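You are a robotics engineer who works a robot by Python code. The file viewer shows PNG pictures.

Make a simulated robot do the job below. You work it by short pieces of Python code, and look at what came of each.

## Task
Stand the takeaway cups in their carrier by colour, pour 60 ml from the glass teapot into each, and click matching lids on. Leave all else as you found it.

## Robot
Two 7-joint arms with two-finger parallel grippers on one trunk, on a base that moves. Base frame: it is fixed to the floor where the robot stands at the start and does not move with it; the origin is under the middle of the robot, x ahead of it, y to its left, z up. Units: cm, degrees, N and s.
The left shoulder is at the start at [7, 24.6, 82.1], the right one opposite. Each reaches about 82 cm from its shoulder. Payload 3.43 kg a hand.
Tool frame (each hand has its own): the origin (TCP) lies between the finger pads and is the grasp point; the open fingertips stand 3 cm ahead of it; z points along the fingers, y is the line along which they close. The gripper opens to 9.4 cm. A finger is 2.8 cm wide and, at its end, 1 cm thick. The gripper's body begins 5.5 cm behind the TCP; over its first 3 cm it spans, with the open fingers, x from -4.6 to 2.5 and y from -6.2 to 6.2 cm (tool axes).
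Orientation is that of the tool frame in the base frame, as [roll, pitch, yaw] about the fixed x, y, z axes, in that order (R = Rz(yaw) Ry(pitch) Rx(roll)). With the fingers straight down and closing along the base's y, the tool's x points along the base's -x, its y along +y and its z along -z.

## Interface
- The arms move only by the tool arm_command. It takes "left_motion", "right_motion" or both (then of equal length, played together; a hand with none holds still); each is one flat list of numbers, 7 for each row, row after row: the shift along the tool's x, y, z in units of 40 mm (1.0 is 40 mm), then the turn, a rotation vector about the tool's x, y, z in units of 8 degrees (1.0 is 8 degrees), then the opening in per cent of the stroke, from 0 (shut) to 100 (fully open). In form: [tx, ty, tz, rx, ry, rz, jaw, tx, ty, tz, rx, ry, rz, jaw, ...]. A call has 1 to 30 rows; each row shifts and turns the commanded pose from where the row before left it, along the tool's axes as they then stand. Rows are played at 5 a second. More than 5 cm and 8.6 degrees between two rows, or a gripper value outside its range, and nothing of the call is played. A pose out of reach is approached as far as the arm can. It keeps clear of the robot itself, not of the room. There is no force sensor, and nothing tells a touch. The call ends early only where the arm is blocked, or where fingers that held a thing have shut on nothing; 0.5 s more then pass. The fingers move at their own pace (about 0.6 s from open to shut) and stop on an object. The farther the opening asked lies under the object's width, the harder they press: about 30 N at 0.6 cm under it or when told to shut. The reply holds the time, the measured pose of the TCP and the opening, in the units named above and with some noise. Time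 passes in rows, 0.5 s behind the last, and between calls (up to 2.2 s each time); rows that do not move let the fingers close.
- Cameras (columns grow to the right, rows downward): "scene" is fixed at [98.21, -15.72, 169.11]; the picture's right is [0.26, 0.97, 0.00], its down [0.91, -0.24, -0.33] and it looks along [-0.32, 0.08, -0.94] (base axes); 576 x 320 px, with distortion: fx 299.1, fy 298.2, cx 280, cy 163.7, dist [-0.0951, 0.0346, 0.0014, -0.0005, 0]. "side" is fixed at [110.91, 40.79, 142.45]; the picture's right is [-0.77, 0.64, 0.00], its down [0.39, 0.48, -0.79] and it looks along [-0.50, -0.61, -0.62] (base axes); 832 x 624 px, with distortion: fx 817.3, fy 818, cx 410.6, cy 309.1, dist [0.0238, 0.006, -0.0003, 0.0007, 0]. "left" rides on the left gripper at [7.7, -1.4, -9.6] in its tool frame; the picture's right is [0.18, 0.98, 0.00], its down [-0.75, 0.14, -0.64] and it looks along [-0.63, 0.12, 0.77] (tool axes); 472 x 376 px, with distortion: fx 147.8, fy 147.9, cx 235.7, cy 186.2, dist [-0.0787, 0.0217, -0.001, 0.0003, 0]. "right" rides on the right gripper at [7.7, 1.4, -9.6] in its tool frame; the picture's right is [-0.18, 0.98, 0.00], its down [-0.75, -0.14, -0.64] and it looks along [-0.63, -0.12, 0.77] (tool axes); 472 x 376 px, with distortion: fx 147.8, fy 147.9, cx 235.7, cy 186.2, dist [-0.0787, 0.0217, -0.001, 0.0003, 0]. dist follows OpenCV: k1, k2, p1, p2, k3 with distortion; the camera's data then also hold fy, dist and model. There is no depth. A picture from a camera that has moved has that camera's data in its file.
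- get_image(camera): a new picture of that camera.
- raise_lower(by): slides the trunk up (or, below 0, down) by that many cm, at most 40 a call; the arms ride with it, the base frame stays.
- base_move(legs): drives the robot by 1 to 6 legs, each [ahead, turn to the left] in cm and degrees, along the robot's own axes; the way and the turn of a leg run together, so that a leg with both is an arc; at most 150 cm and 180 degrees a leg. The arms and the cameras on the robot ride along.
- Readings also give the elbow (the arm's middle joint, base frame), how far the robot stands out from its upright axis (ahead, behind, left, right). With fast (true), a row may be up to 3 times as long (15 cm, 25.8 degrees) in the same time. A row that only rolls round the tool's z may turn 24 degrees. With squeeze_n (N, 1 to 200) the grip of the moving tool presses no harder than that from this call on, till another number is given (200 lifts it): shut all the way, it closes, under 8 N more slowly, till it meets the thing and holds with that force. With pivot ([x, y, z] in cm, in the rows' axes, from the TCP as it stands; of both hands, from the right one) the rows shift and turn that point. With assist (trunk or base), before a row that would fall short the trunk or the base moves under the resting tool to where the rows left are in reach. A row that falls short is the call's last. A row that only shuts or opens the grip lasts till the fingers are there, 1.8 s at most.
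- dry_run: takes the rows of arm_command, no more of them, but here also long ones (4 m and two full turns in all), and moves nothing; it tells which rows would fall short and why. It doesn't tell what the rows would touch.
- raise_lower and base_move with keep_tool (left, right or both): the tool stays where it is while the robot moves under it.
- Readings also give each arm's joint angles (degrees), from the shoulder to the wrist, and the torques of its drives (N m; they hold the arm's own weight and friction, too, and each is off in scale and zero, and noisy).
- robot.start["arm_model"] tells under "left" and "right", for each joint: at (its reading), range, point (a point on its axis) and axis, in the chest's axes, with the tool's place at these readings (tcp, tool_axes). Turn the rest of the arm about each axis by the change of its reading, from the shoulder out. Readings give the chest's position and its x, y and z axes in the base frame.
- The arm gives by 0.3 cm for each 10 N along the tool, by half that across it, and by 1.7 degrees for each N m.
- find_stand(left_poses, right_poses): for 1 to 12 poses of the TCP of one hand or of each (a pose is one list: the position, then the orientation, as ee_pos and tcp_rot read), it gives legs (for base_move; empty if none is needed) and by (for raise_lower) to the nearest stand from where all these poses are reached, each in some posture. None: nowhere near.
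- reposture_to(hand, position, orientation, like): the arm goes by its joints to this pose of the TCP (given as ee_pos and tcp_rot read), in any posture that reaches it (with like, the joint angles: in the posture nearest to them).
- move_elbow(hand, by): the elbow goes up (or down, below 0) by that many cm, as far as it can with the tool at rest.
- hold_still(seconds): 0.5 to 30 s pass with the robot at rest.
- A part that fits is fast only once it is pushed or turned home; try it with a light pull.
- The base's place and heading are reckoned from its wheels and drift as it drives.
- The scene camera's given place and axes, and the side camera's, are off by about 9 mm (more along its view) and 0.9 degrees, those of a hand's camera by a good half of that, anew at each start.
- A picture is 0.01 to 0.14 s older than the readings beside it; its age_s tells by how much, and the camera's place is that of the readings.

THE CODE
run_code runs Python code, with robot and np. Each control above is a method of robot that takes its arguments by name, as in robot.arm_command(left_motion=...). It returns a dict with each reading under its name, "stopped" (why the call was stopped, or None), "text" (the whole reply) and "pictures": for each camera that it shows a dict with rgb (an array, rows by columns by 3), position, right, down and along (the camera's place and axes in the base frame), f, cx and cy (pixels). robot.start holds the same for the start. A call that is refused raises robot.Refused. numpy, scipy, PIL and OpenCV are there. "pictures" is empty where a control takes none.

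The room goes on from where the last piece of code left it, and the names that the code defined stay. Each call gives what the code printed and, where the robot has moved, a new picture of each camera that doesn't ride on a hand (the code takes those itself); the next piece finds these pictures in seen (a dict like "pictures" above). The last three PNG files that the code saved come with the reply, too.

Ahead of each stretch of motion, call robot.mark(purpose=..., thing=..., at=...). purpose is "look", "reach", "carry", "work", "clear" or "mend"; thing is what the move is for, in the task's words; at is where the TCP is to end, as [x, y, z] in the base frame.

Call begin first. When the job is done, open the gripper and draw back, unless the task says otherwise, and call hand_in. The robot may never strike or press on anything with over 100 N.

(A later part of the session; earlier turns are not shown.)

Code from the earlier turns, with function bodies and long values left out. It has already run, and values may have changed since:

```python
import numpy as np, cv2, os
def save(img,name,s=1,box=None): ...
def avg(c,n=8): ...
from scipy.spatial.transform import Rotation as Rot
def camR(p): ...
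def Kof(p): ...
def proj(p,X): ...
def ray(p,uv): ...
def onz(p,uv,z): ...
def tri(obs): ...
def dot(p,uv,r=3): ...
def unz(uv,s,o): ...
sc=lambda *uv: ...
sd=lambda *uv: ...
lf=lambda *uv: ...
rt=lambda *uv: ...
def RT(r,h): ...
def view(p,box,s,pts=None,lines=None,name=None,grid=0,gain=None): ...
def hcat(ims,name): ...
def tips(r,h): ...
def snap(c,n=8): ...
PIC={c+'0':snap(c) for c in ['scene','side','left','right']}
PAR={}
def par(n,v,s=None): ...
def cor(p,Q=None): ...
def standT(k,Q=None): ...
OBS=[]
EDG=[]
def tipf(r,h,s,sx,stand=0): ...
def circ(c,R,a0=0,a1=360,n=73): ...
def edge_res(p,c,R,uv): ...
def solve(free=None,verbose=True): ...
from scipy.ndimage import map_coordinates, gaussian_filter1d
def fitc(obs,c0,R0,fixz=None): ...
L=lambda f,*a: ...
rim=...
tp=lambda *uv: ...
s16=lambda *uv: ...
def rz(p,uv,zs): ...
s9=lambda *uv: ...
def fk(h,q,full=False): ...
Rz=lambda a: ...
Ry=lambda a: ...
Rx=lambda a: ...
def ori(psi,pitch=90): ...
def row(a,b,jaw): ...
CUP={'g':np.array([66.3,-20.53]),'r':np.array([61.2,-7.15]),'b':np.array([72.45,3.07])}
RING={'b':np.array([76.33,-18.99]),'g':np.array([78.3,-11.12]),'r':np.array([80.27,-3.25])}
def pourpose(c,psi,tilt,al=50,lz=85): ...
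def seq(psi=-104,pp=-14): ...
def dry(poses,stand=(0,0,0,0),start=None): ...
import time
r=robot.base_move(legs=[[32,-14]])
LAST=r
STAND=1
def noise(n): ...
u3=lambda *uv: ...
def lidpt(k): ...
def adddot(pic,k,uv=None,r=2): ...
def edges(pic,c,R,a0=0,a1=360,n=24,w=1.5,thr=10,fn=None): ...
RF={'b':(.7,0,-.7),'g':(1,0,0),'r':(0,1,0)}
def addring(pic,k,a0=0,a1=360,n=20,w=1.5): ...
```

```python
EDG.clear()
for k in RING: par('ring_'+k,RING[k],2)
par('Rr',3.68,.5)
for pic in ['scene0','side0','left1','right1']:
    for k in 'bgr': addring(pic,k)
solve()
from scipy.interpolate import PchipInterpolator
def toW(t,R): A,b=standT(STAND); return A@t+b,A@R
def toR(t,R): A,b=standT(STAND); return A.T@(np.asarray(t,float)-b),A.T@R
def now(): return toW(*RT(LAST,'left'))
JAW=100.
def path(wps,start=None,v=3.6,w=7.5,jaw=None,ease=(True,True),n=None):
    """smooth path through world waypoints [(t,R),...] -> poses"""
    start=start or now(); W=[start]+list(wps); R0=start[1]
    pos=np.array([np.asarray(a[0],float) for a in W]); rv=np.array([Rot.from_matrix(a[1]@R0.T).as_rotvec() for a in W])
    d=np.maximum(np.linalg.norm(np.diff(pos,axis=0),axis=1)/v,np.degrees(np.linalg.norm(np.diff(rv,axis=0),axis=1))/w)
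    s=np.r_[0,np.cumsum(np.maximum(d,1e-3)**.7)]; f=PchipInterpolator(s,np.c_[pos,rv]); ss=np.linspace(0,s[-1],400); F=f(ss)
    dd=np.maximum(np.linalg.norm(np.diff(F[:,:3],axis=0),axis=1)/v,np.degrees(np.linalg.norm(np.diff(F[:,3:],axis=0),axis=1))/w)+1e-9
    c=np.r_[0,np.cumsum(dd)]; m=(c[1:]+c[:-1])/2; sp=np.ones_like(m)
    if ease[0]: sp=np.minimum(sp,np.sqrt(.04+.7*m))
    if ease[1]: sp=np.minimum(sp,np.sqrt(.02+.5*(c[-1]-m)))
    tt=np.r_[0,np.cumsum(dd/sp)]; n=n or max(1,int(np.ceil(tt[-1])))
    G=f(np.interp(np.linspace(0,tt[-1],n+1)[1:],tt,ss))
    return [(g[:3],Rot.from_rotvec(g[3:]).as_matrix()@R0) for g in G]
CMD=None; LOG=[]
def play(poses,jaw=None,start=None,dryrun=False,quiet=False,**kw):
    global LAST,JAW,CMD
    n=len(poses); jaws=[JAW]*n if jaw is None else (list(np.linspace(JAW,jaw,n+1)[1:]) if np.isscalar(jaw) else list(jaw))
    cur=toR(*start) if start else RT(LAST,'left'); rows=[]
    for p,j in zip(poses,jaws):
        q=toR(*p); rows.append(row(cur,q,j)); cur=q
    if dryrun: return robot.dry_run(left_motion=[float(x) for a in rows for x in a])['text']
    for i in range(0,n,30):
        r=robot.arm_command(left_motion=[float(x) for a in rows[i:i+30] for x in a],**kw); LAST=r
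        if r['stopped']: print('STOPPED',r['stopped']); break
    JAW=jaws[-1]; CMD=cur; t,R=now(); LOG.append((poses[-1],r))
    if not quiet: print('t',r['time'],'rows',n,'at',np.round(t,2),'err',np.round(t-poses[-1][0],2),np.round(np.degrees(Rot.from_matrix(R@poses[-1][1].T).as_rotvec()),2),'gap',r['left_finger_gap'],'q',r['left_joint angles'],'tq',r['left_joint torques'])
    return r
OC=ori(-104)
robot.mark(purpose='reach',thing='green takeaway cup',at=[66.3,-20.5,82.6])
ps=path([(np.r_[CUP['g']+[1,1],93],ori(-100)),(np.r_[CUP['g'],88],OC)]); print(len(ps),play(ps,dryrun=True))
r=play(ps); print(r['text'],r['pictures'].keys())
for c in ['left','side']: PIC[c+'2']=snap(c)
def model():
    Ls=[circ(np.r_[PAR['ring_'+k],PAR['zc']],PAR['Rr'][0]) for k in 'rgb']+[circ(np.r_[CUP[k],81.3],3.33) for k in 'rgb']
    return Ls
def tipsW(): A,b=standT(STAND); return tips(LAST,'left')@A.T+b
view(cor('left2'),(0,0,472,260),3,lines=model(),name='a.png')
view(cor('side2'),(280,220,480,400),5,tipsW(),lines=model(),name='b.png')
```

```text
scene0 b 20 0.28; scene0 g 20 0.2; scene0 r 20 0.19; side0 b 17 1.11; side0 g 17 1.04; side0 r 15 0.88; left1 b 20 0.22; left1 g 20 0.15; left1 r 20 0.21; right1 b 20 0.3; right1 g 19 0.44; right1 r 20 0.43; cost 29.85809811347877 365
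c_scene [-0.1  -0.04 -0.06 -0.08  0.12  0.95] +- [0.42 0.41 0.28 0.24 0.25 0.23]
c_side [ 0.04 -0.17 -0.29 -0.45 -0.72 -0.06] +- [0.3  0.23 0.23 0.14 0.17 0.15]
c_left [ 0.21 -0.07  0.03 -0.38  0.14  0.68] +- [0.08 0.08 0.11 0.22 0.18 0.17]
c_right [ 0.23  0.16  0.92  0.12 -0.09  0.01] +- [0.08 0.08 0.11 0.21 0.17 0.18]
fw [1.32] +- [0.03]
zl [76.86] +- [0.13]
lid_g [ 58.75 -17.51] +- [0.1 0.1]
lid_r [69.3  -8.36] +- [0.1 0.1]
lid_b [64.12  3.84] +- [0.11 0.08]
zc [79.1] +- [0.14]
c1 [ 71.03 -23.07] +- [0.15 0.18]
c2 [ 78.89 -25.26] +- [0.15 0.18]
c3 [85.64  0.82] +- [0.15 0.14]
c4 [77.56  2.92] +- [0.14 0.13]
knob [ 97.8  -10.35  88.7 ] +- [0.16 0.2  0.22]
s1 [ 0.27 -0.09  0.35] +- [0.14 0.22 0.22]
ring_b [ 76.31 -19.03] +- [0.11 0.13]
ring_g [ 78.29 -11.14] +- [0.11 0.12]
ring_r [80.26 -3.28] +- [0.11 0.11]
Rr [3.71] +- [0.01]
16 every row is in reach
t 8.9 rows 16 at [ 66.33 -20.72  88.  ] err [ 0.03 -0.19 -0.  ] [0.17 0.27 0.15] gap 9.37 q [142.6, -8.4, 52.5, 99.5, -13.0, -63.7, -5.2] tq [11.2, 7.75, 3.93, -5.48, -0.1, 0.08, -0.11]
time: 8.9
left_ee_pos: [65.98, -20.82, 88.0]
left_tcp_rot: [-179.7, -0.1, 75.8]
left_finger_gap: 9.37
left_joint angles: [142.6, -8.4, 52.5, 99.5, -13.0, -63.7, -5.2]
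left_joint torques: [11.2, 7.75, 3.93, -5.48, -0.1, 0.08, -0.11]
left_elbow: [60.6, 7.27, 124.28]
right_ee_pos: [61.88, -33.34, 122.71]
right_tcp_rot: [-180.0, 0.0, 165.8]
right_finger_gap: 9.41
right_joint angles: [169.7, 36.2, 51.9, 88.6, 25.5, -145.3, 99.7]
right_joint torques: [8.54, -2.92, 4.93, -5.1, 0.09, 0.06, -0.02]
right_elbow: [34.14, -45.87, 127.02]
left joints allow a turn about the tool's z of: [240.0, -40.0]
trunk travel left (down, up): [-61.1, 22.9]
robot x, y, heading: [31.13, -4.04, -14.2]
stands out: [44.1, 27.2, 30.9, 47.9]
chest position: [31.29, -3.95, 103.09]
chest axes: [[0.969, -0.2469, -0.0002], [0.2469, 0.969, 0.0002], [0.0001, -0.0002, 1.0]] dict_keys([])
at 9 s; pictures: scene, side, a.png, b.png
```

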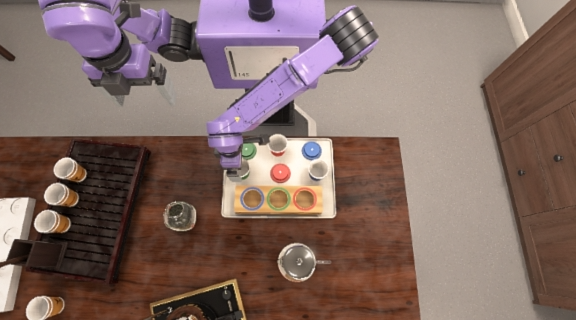

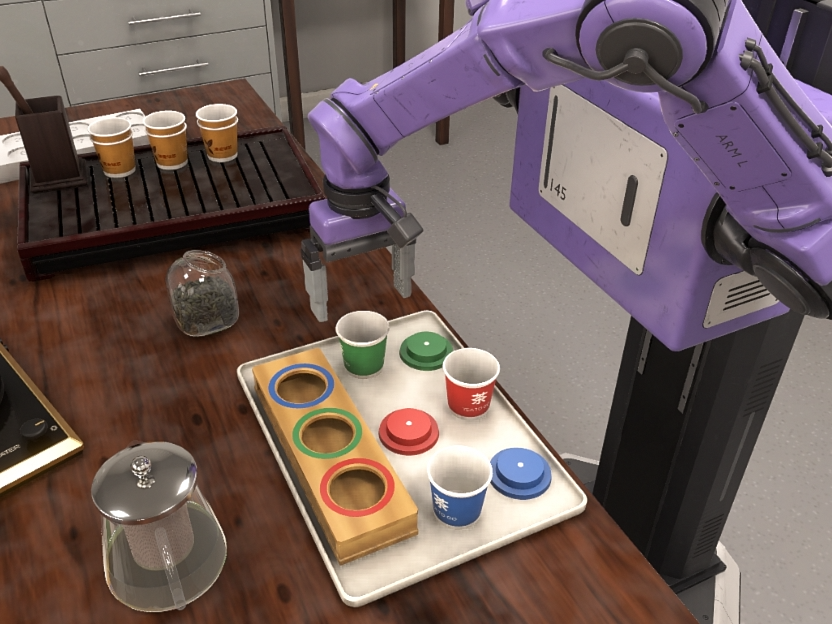

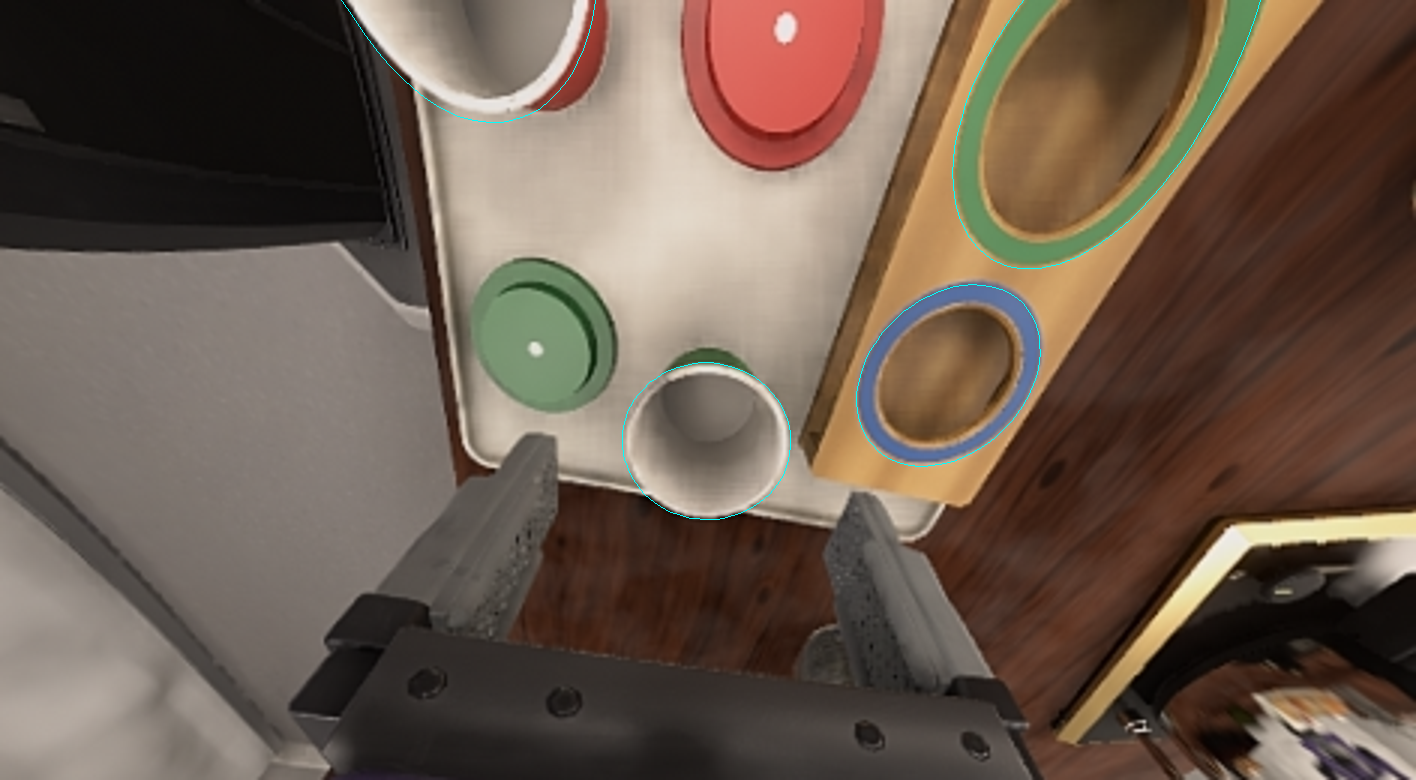

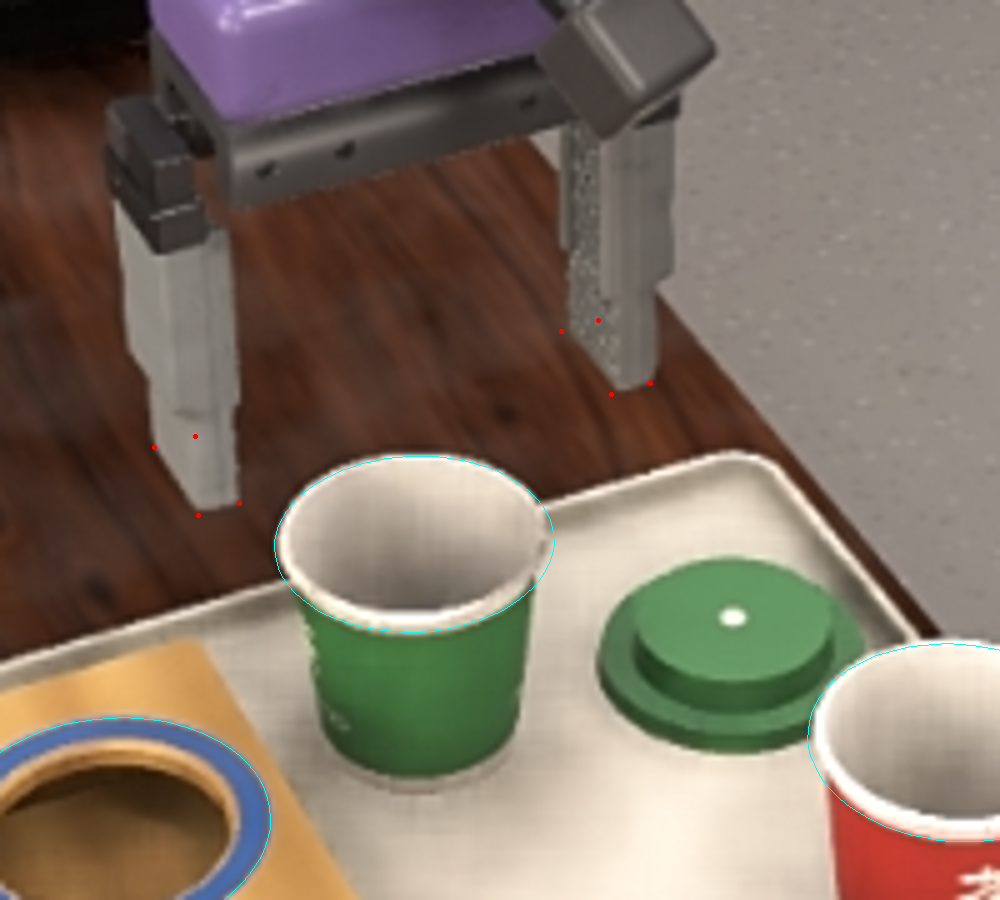

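```python
noise('left2'); adddot('left2','g',r=3); adddot('left2','r',r=7) if 0 else None
OBS.append(('left2',lidpt('r'),u3(785,28),.6))
for k in 'bg': addring('left2',k,w=2.5)
s5=lambda *uv: unz(uv,5,(280,220))
OBS.append(('side2',tipf(LAST,'left',1,1,1),s5(238,502),.8));OBS.append(('side2',tipf(LAST,'left',-1,1,1),s5(613,391),.8));OBS.append(('side2',tipf(LAST,'left',-1,-1,1),s5(568,335),.8))
par('Rrim',3.3,.3);par('zrim',81.3,1)
for k in 'rgb':
    par('cup_'+k,CUP[k],1)
    f=lambda Q,k=k:(np.r_[Q['cup_'+k],Q['zrim']],Q['Rrim'][0])
    for pic,uv in rim[k]: EDG.append((pic,f,np.array(uv),.7))
cupf=lambda k:(lambda Q:(np.r_[Q['cup_'+k],Q['zrim']],Q['Rrim'][0]))
EDG.append(('left2',cupf('g'),np.array(L(u3,(708,364),(790,440),(708,518),(624,440),(672,373),(748,375),(760,500),(655,500))),.5))
EDG.append(('left2',cupf('r'),np.array(L(u3,(352,5),(400,68),(490,112),(555,92),(587,25))),.9))
EDG.append(('left1',cupf('b'),np.array(L(u3,(729,125),(772,71),(807,118),(765,173))),.7))
solve()
print('inner bottom',[fitc([('left2',L(u3,(663,400),(675,428),(710,442),(745,427),(757,402)))],np.r_[CUP['g'],76],2.2,fixz=z)[0] for z in (75,75.5,76)])
hcat([view(cor('left2'),(200,110,275,180),10),view(cor('left2'),(150,80,212,142),11)],'a.png')
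view(cor('side2'),(410,435,560,535),9,name='b.png',gain=(60,255))
```

```text
left2 g [178.1   115.798] [0.455 1.365]
left2 b 20 0.89; left2 g 14 0.61; cost 55.82094476300936 484
c_scene [-0.05 -0.15 -0.18 -0.01  0.12  0.98] +- [0.41 0.4  0.26 0.24 0.25 0.22]
c_side [ 0.04 -0.17 -0.32 -0.46 -0.71 -0.08] +- [0.27 0.2  0.2  0.12 0.16 0.13]
c_left [ 0.21 -0.06 -0.05 -0.22  0.03  0.67] +- [0.06 0.07 0.09 0.15 0.14 0.12]
c_right [ 0.22  0.14  0.92  0.19 -0.16 -0.08] +- [0.08 0.08 0.1  0.14 0.16 0.15]
fw [1.31] +- [0.03]
zl [76.92] +- [0.08]
lid_g [ 58.79 -17.46] +- [0.08 0.08]
lid_r [69.36 -8.33] +- [0.08 0.08]
lid_b [64.18  3.88] +- [0.09 0.07]
zc [79.18] +- [0.08]
c1 [ 71.09 -23.01] +- [0.14 0.16]
c2 [ 78.94 -25.21] +- [0.13 0.16]
c3 [85.69  0.86] +- [0.13 0.13]
c4 [77.62  2.96] +- [0.13 0.12]
knob [ 97.85 -10.29  88.79] +- [0.14 0.19 0.19]
s1 [ 0.23 -0.14  0.41] +- [0.1  0.13 0.18]
ring_b [ 76.36 -18.96] +- [0.09 0.11]
ring_g [ 78.35 -11.1 ] +- [0.09 0.1 ]
ring_r [80.31 -3.23] +- [0.1 0.1]
Rr [3.7] +- [0.01]
Rrim [3.29] +- [0.02]
zrim [81.36] +- [0.08]
cup_r [61.23 -7.14] +- [0.08 0.08]
cup_g [ 66.35 -20.6 ] +- [0.09 0.1 ]
cup_b [72.51  3.14] +- [0.1  0.09]
inner bottom [array([ 66.39, -20.8 ,   2.43]), array([ 66.41, -20.62,   2.38]), array([ 66.42, -20.45,   2.33])]
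at 9 s; pictures: a.png, b.png
```

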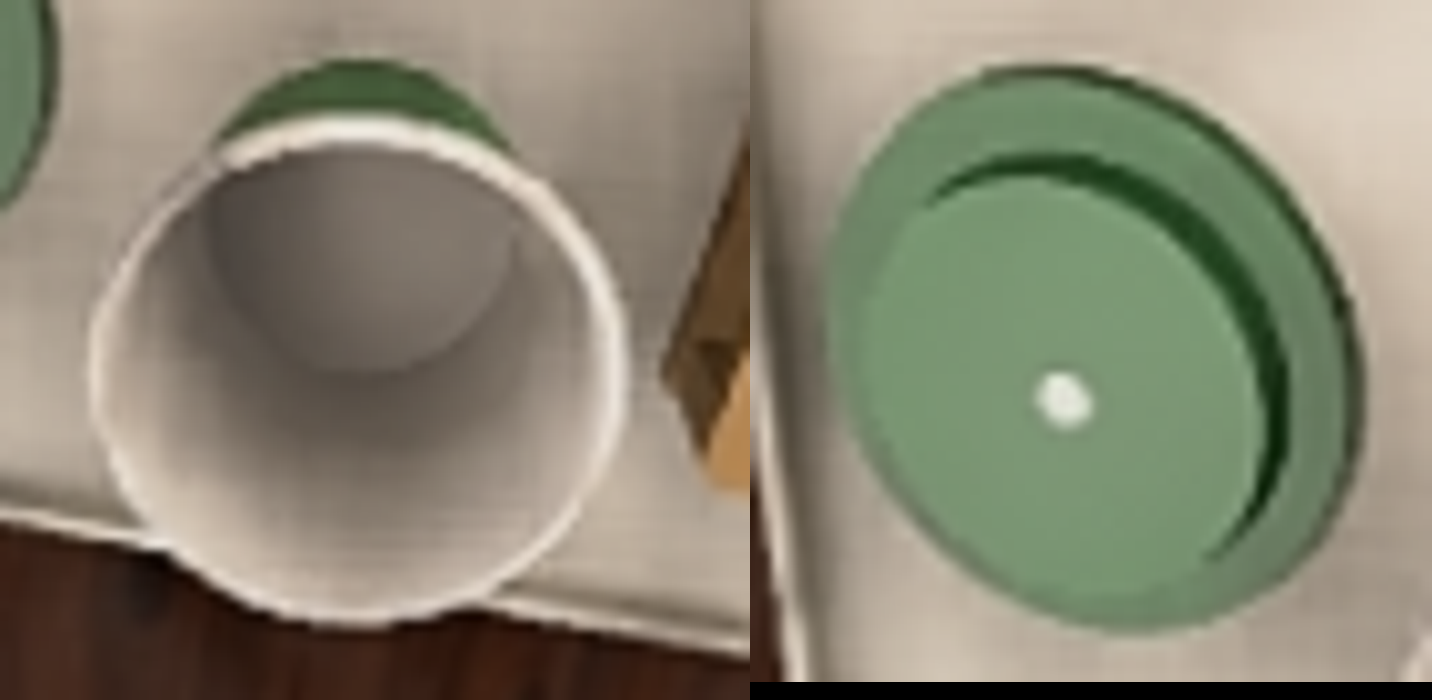

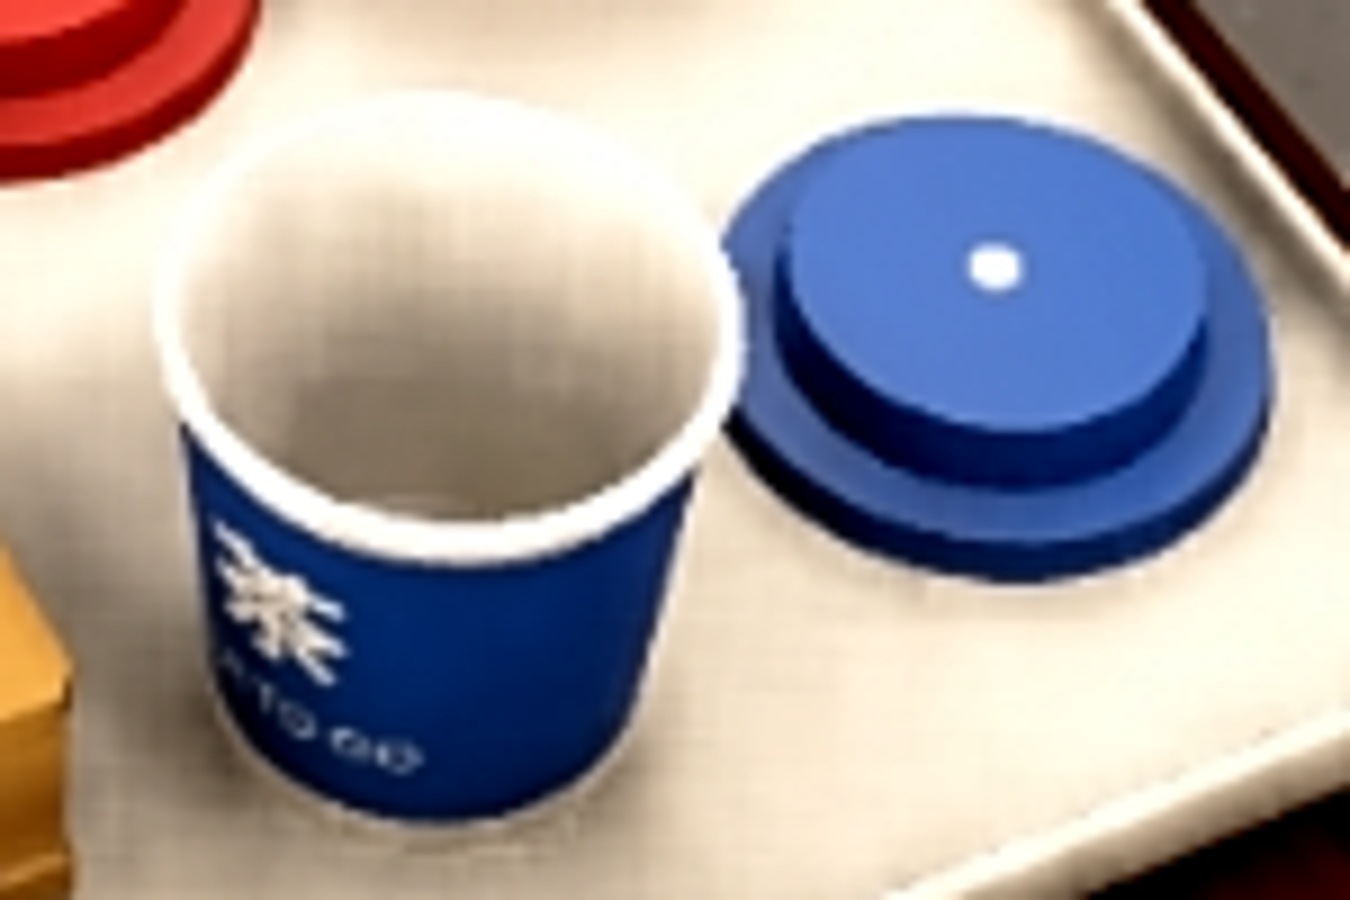

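```python
for k in 'rgb': CUP[k]=PAR['cup_'+k].copy(); RING[k]=PAR['ring_'+k].copy()
ZG=82.8
def grab(ps,open_to,sq):
    j=list(np.linspace(JAW,open_to,len(ps)+1)[1:])+[0]
    return play(ps+[ps[-1]],jaw=j,squeeze_n=sq)
ps=path([(np.r_[CUP['g'],ZG],OC)],v=2.2); r=grab(ps,88,6)
PIC['left3']=snap('left')
if 5.8<r['left_finger_gap']<6.9:
    robot.mark(purpose='carry',thing='green takeaway cup',at=[*map(float,RING['g']),83.4])
    ps=path([(np.r_[CUP['g'],87.3],OC),(np.r_[CUP['g']*.5+RING['g']*.5,89.5],OC),(np.r_[RING['g'],87.8],OC)],v=3); play(ps)
for c in ['left','side']: PIC[c+'4']=snap(c)
hcat([view(cor('left3'),(130,70,340,240),3.5,lines=model()),view(cor('left4'),(130,70,340,240),3.5,lines=model()+[circ(now()[0]+[0,0,81.36-ZG],3.29)])],'a.png')
view(cor('side4'),(240,300,420,480),5,tipsW(),lines=model()[:3]+[circ(now()[0]+[0,0,81.36-ZG],3.29),circ(now()[0]+[0,0,75.4-ZG],2.4)],name='b.png')
view(cor('left4'),(0,0,472,260),3,name='c.png')
```

```text
t 12.4 rows 6 at [ 66.37 -20.46  82.89] err [0.02 0.14 0.09] [-0.02 -0.1  -0.29] gap 5.8 q [138.6, -12.0, 48.8, 100.7, -18.1, -54.9, -6.8] tq [11.48, 6.81, 3.92, -5.14, -0.02, -0.11, -0.09]
at 12 s; pictures: scene, side, a.png, b.png, c.png
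```

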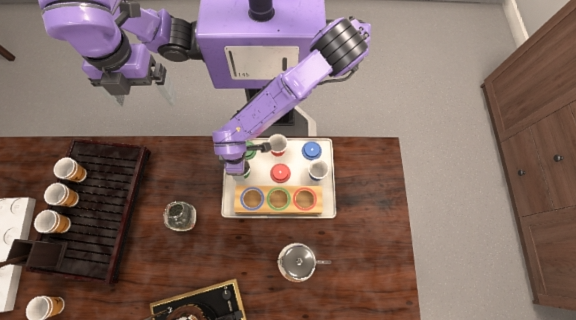

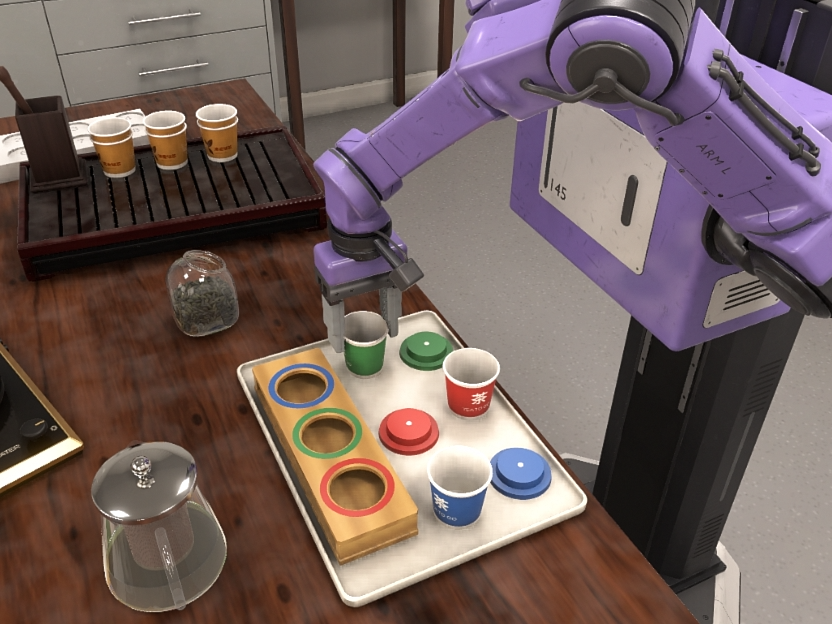

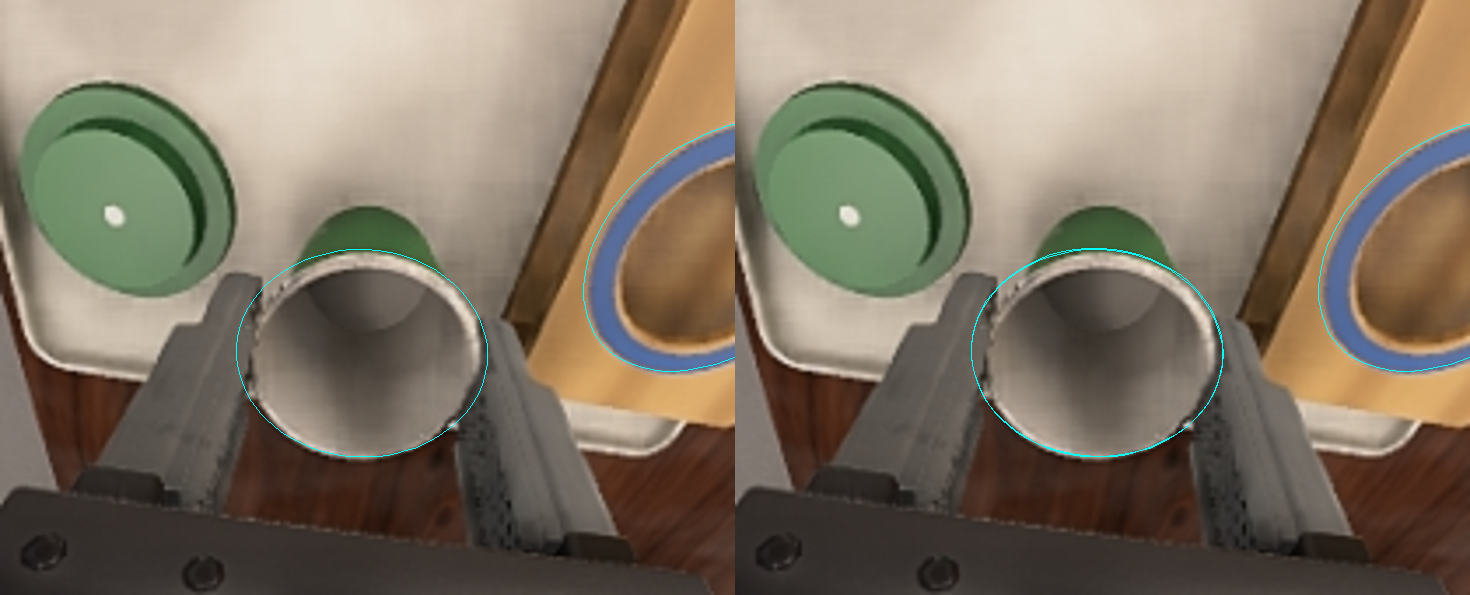

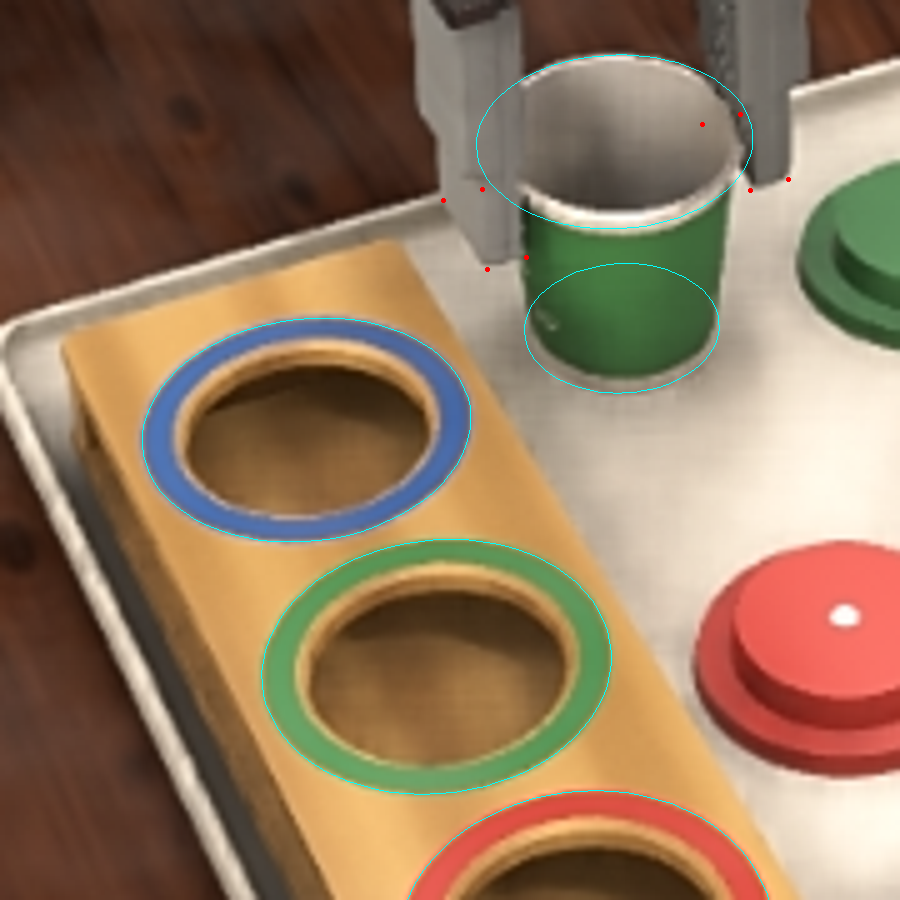

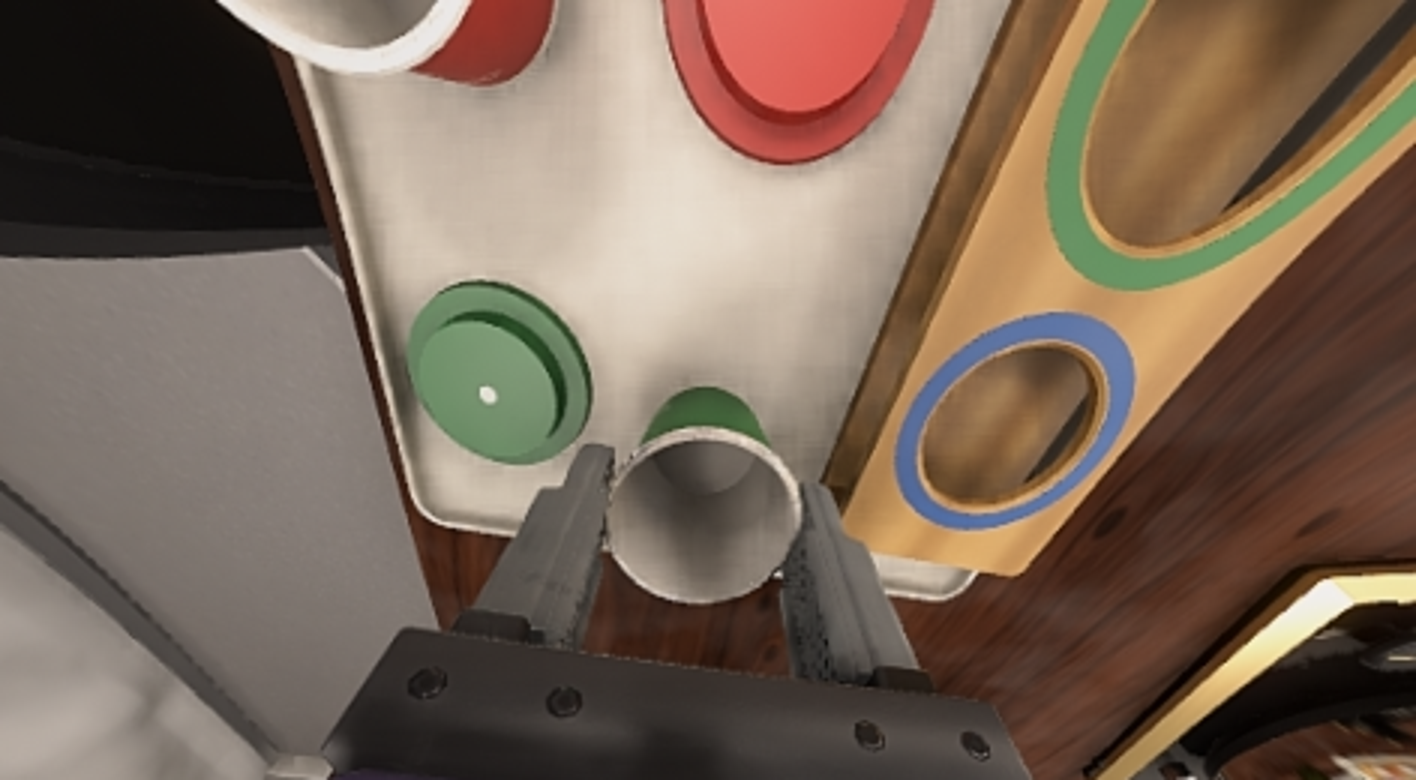

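```python
robot.mark(purpose='carry',thing='green takeaway cup',at=[*map(float,RING['g']),83.4])
OFF=np.r_[CUP['g'],81.36]-now()[0]; print(OFF)
ps=path([(np.r_[CUP['g'],87.3],OC),(np.r_[CUP['g']*.5+RING['g']*.5,89.5],OC),(np.r_[RING['g'],87.6],OC)],v=3); play(ps)
for c in ['left','side']: PIC[c+'4']=snap(c)
hl=[circ(now()[0]+OFF,3.29),circ(now()[0]+OFF-[0,0,5.6],2.43)]
view(cor('left4'),(130,70,340,240),5,lines=model()[:3]+hl,name='a.png')
view(cor('side4'),(240,320,420,500),5,tipsW(),lines=model()[:3]+hl,name='b.png')
view(cor('left4'),(0,0,472,260),3,name='c.png')
# carrier floor height from its end face
for uv in [(565,648),(562,703),(563,717),(322,741),(328,793),(331,808)]:
    c=PAR['c4'] if uv[0]>500 else PAR['c3']; zs=np.arange(74,80,.02); e=np.linalg.norm(proj(cor('side0'),np.c_[np.tile(c,(len(zs),1)),zs])-sd(*uv),axis=1); print(uv,zs[e.argmin()],e.min())
```

```text
[-0.018 -0.136 -1.53 ]
t 14.9 rows 10 at [ 78.44 -11.12  87.53] err [ 0.09 -0.03 -0.07] [-0.12 -0.07 -0.29] gap 5.79 q [137.9, 7.6, 40.8, 99.2, -20.0, -65.8, -19.9] tq [13.52, 3.17, 5.04, -5.51, -0.14, -0.06, -0.08]
(565, 648) 79.19999999999897 0.10313257724700071
(562, 703) 76.37999999999953 0.5873503484488134
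(563, 717) 75.63999999999967 0.17815433632667746
(322, 741) 79.17999999999897 0.135468325002323
(328, 793) 76.5199999999995 0.5308185500180475
(331, 808) 75.71999999999966 1.1434100139124137
at 15 s; pictures: scene, side, a.png, b.png, c.png
```

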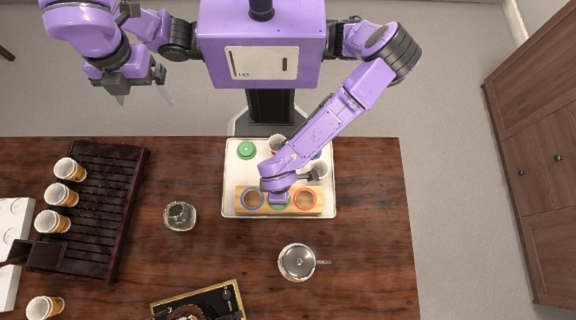

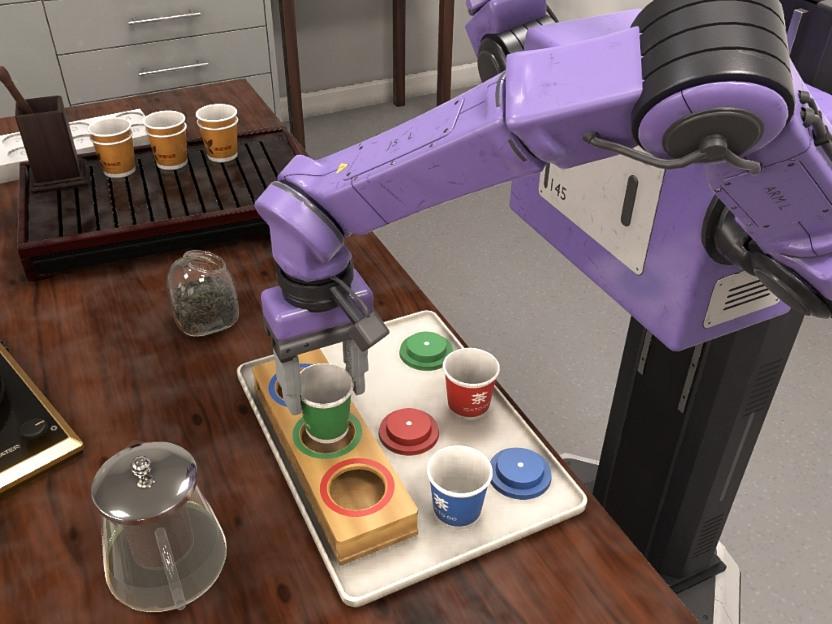

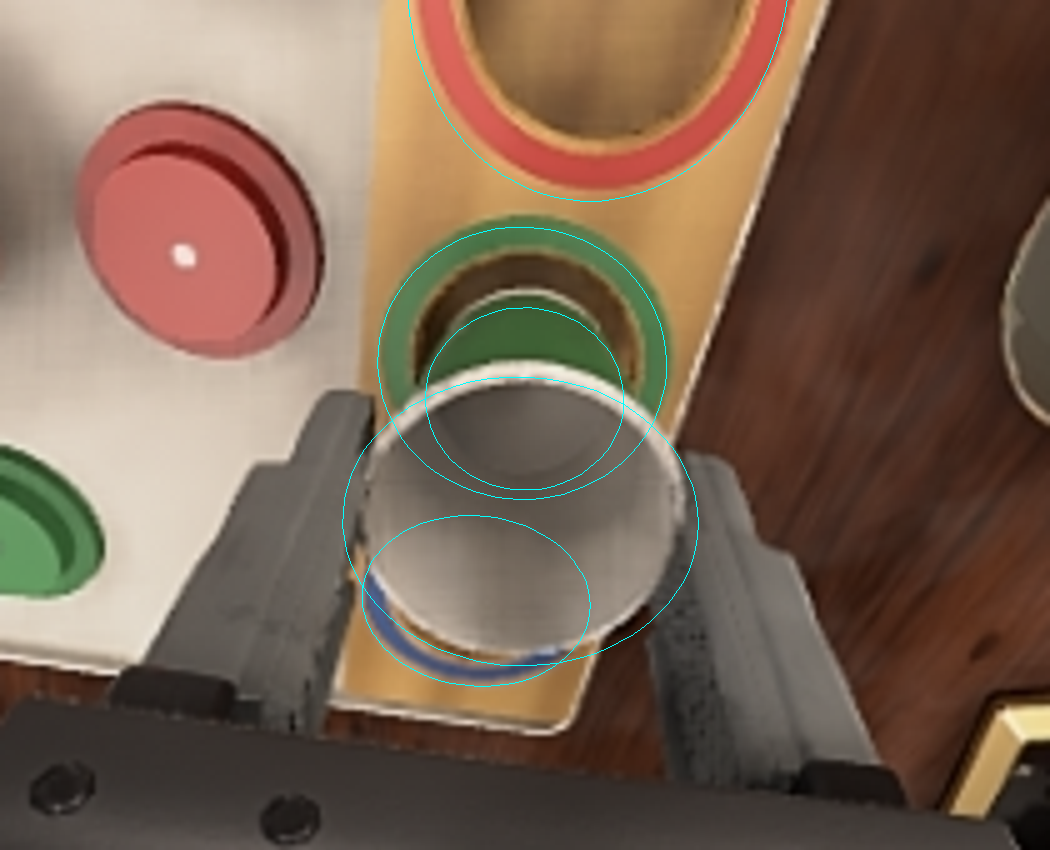

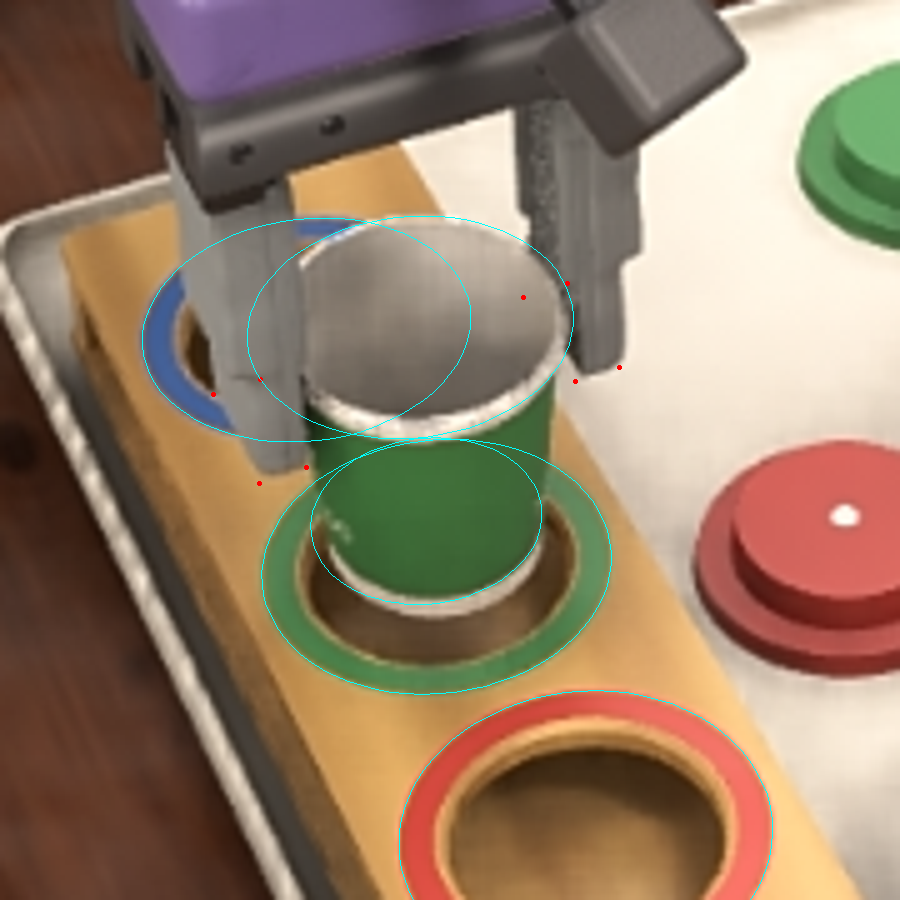

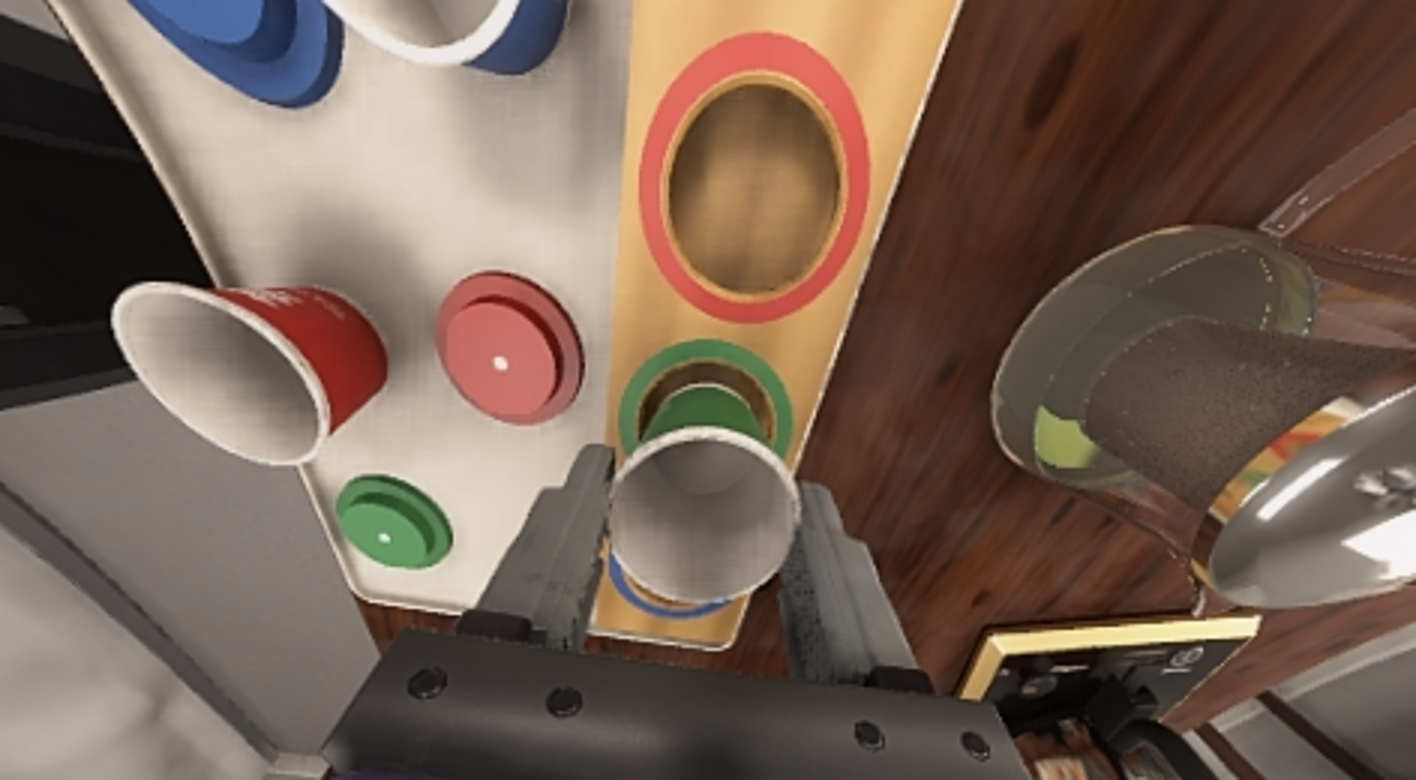

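```python
def noise(n): par('n_'+n,np.zeros(6),[.1,.1,.1,.15,.15,.15])
for n in ['left0','right0','left1','right1','left2']: noise(n)
EST=RT(LAST,'left')
def blend(a,b,k): return a[0]+k*(b[0]-a[0]),Rot.from_rotvec(k*Rot.from_matrix(b[1]@a[1].T).as_rotvec()).as_matrix()@a[1]
EST=blend(CMD,EST,.5)
def now(): return toW(*EST)
def meas(): return toW(*RT(LAST,'left'))
def play(poses,jaw=None,dryrun=False,quiet=False,k=.4,**kw):
    global LAST,JAW,CMD,EST
    n=len(poses); jaws=[JAW]*n if jaw is None else (list(np.linspace(JAW,jaw,n+1)[1:]) if np.isscalar(jaw) else list(jaw))
    cur=EST; rows=[]
    for p,j in zip(poses,jaws):
        q=toR(*p); rows.append(row(cur,q,j)); cur=q
    fl=lambda rows:[0.0 if abs(x)<1e-7 else float(x) for a in rows for x in a]
    if dryrun: return robot.dry_run(left_motion=fl(rows))['text']
    for i in range(0,n,30):
        r=robot.arm_command(left_motion=fl(rows[i:i+30]),**kw); LAST=r
        if r['stopped']: print('STOPPED',r['stopped']); k=1; break
    JAW=jaws[-1]; CMD=cur; m=RT(r,'left')
    EST=blend(CMD,m,k); t,R=meas(); LOG.append((poses[-1],r))
    if not quiet: print('t',r['time'],'rows',n,'at',np.round(t,2),'err',np.round(t-poses[-1][0],2),np.round(np.degrees(Rot.from_matrix(R@poses[-1][1].T).as_rotvec()),2),'gap',r['left_finger_gap'],'q',r['left_joint angles'],'tq',r['left_joint torques'])
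    return r
ps=path([(np.r_[RING['g']+[0,.05],83.6],OC)],v=1.5)
r=play(ps+[ps[-1]]*2,jaw=[0]*(len(ps)+1)+[88])
for c in ['left','side']: PIC[c+'5']=snap(c)
hl=[circ(np.r_[RING['g'],82.15],3.29)]
hcat([view(cor('left5'),(150,100,320,220),4.5,lines=model()[:3]+hl),view(cor('side5'),(260,360,400,480),5,lines=model()[:3]+hl)],'a.png')
if not r['stopped']:
    robot.mark(purpose='reach',thing='blue takeaway cup',at=[*map(float,CUP['b']),ZG])
    ps=path([(np.r_[RING['g'],86.5],OC),(np.r_[CUP['b']*.5+RING['g']*.5,88.5],OC),(np.r_[CUP['b'],86.5],OC)],v=3.2); play(ps)
    PIC['left6']=snap('left')
    view(cor('left6'),(0,0,472,260),3,lines=model()+hl,name='b.png')
```

```text
t 16.7 rows 7 at [ 78.25 -11.29  83.53] err [-0.1  -0.25 -0.07] [-0.1   0.02  0.21] gap 8.28 q [134.3, 5.4, 38.6, 99.8, -23.8, -59.5, -20.1] tq [14.19, 3.19, 4.75, -4.82, -0.1, 0.02, -0.03]
t 19.0 rows 9 at [72.39  3.31 86.43] err [-0.13  0.17 -0.07] [-0.32 -0.03  0.31] gap 8.28 q [155.8, 27.3, 26.3, 130.1, -32.8, -56.4, -22.2] tq [10.44, -1.48, 4.51, -3.98, -0.01, -0.15, -0.08]
at 19 s; pictures: scene, side, a.png, b.png
```

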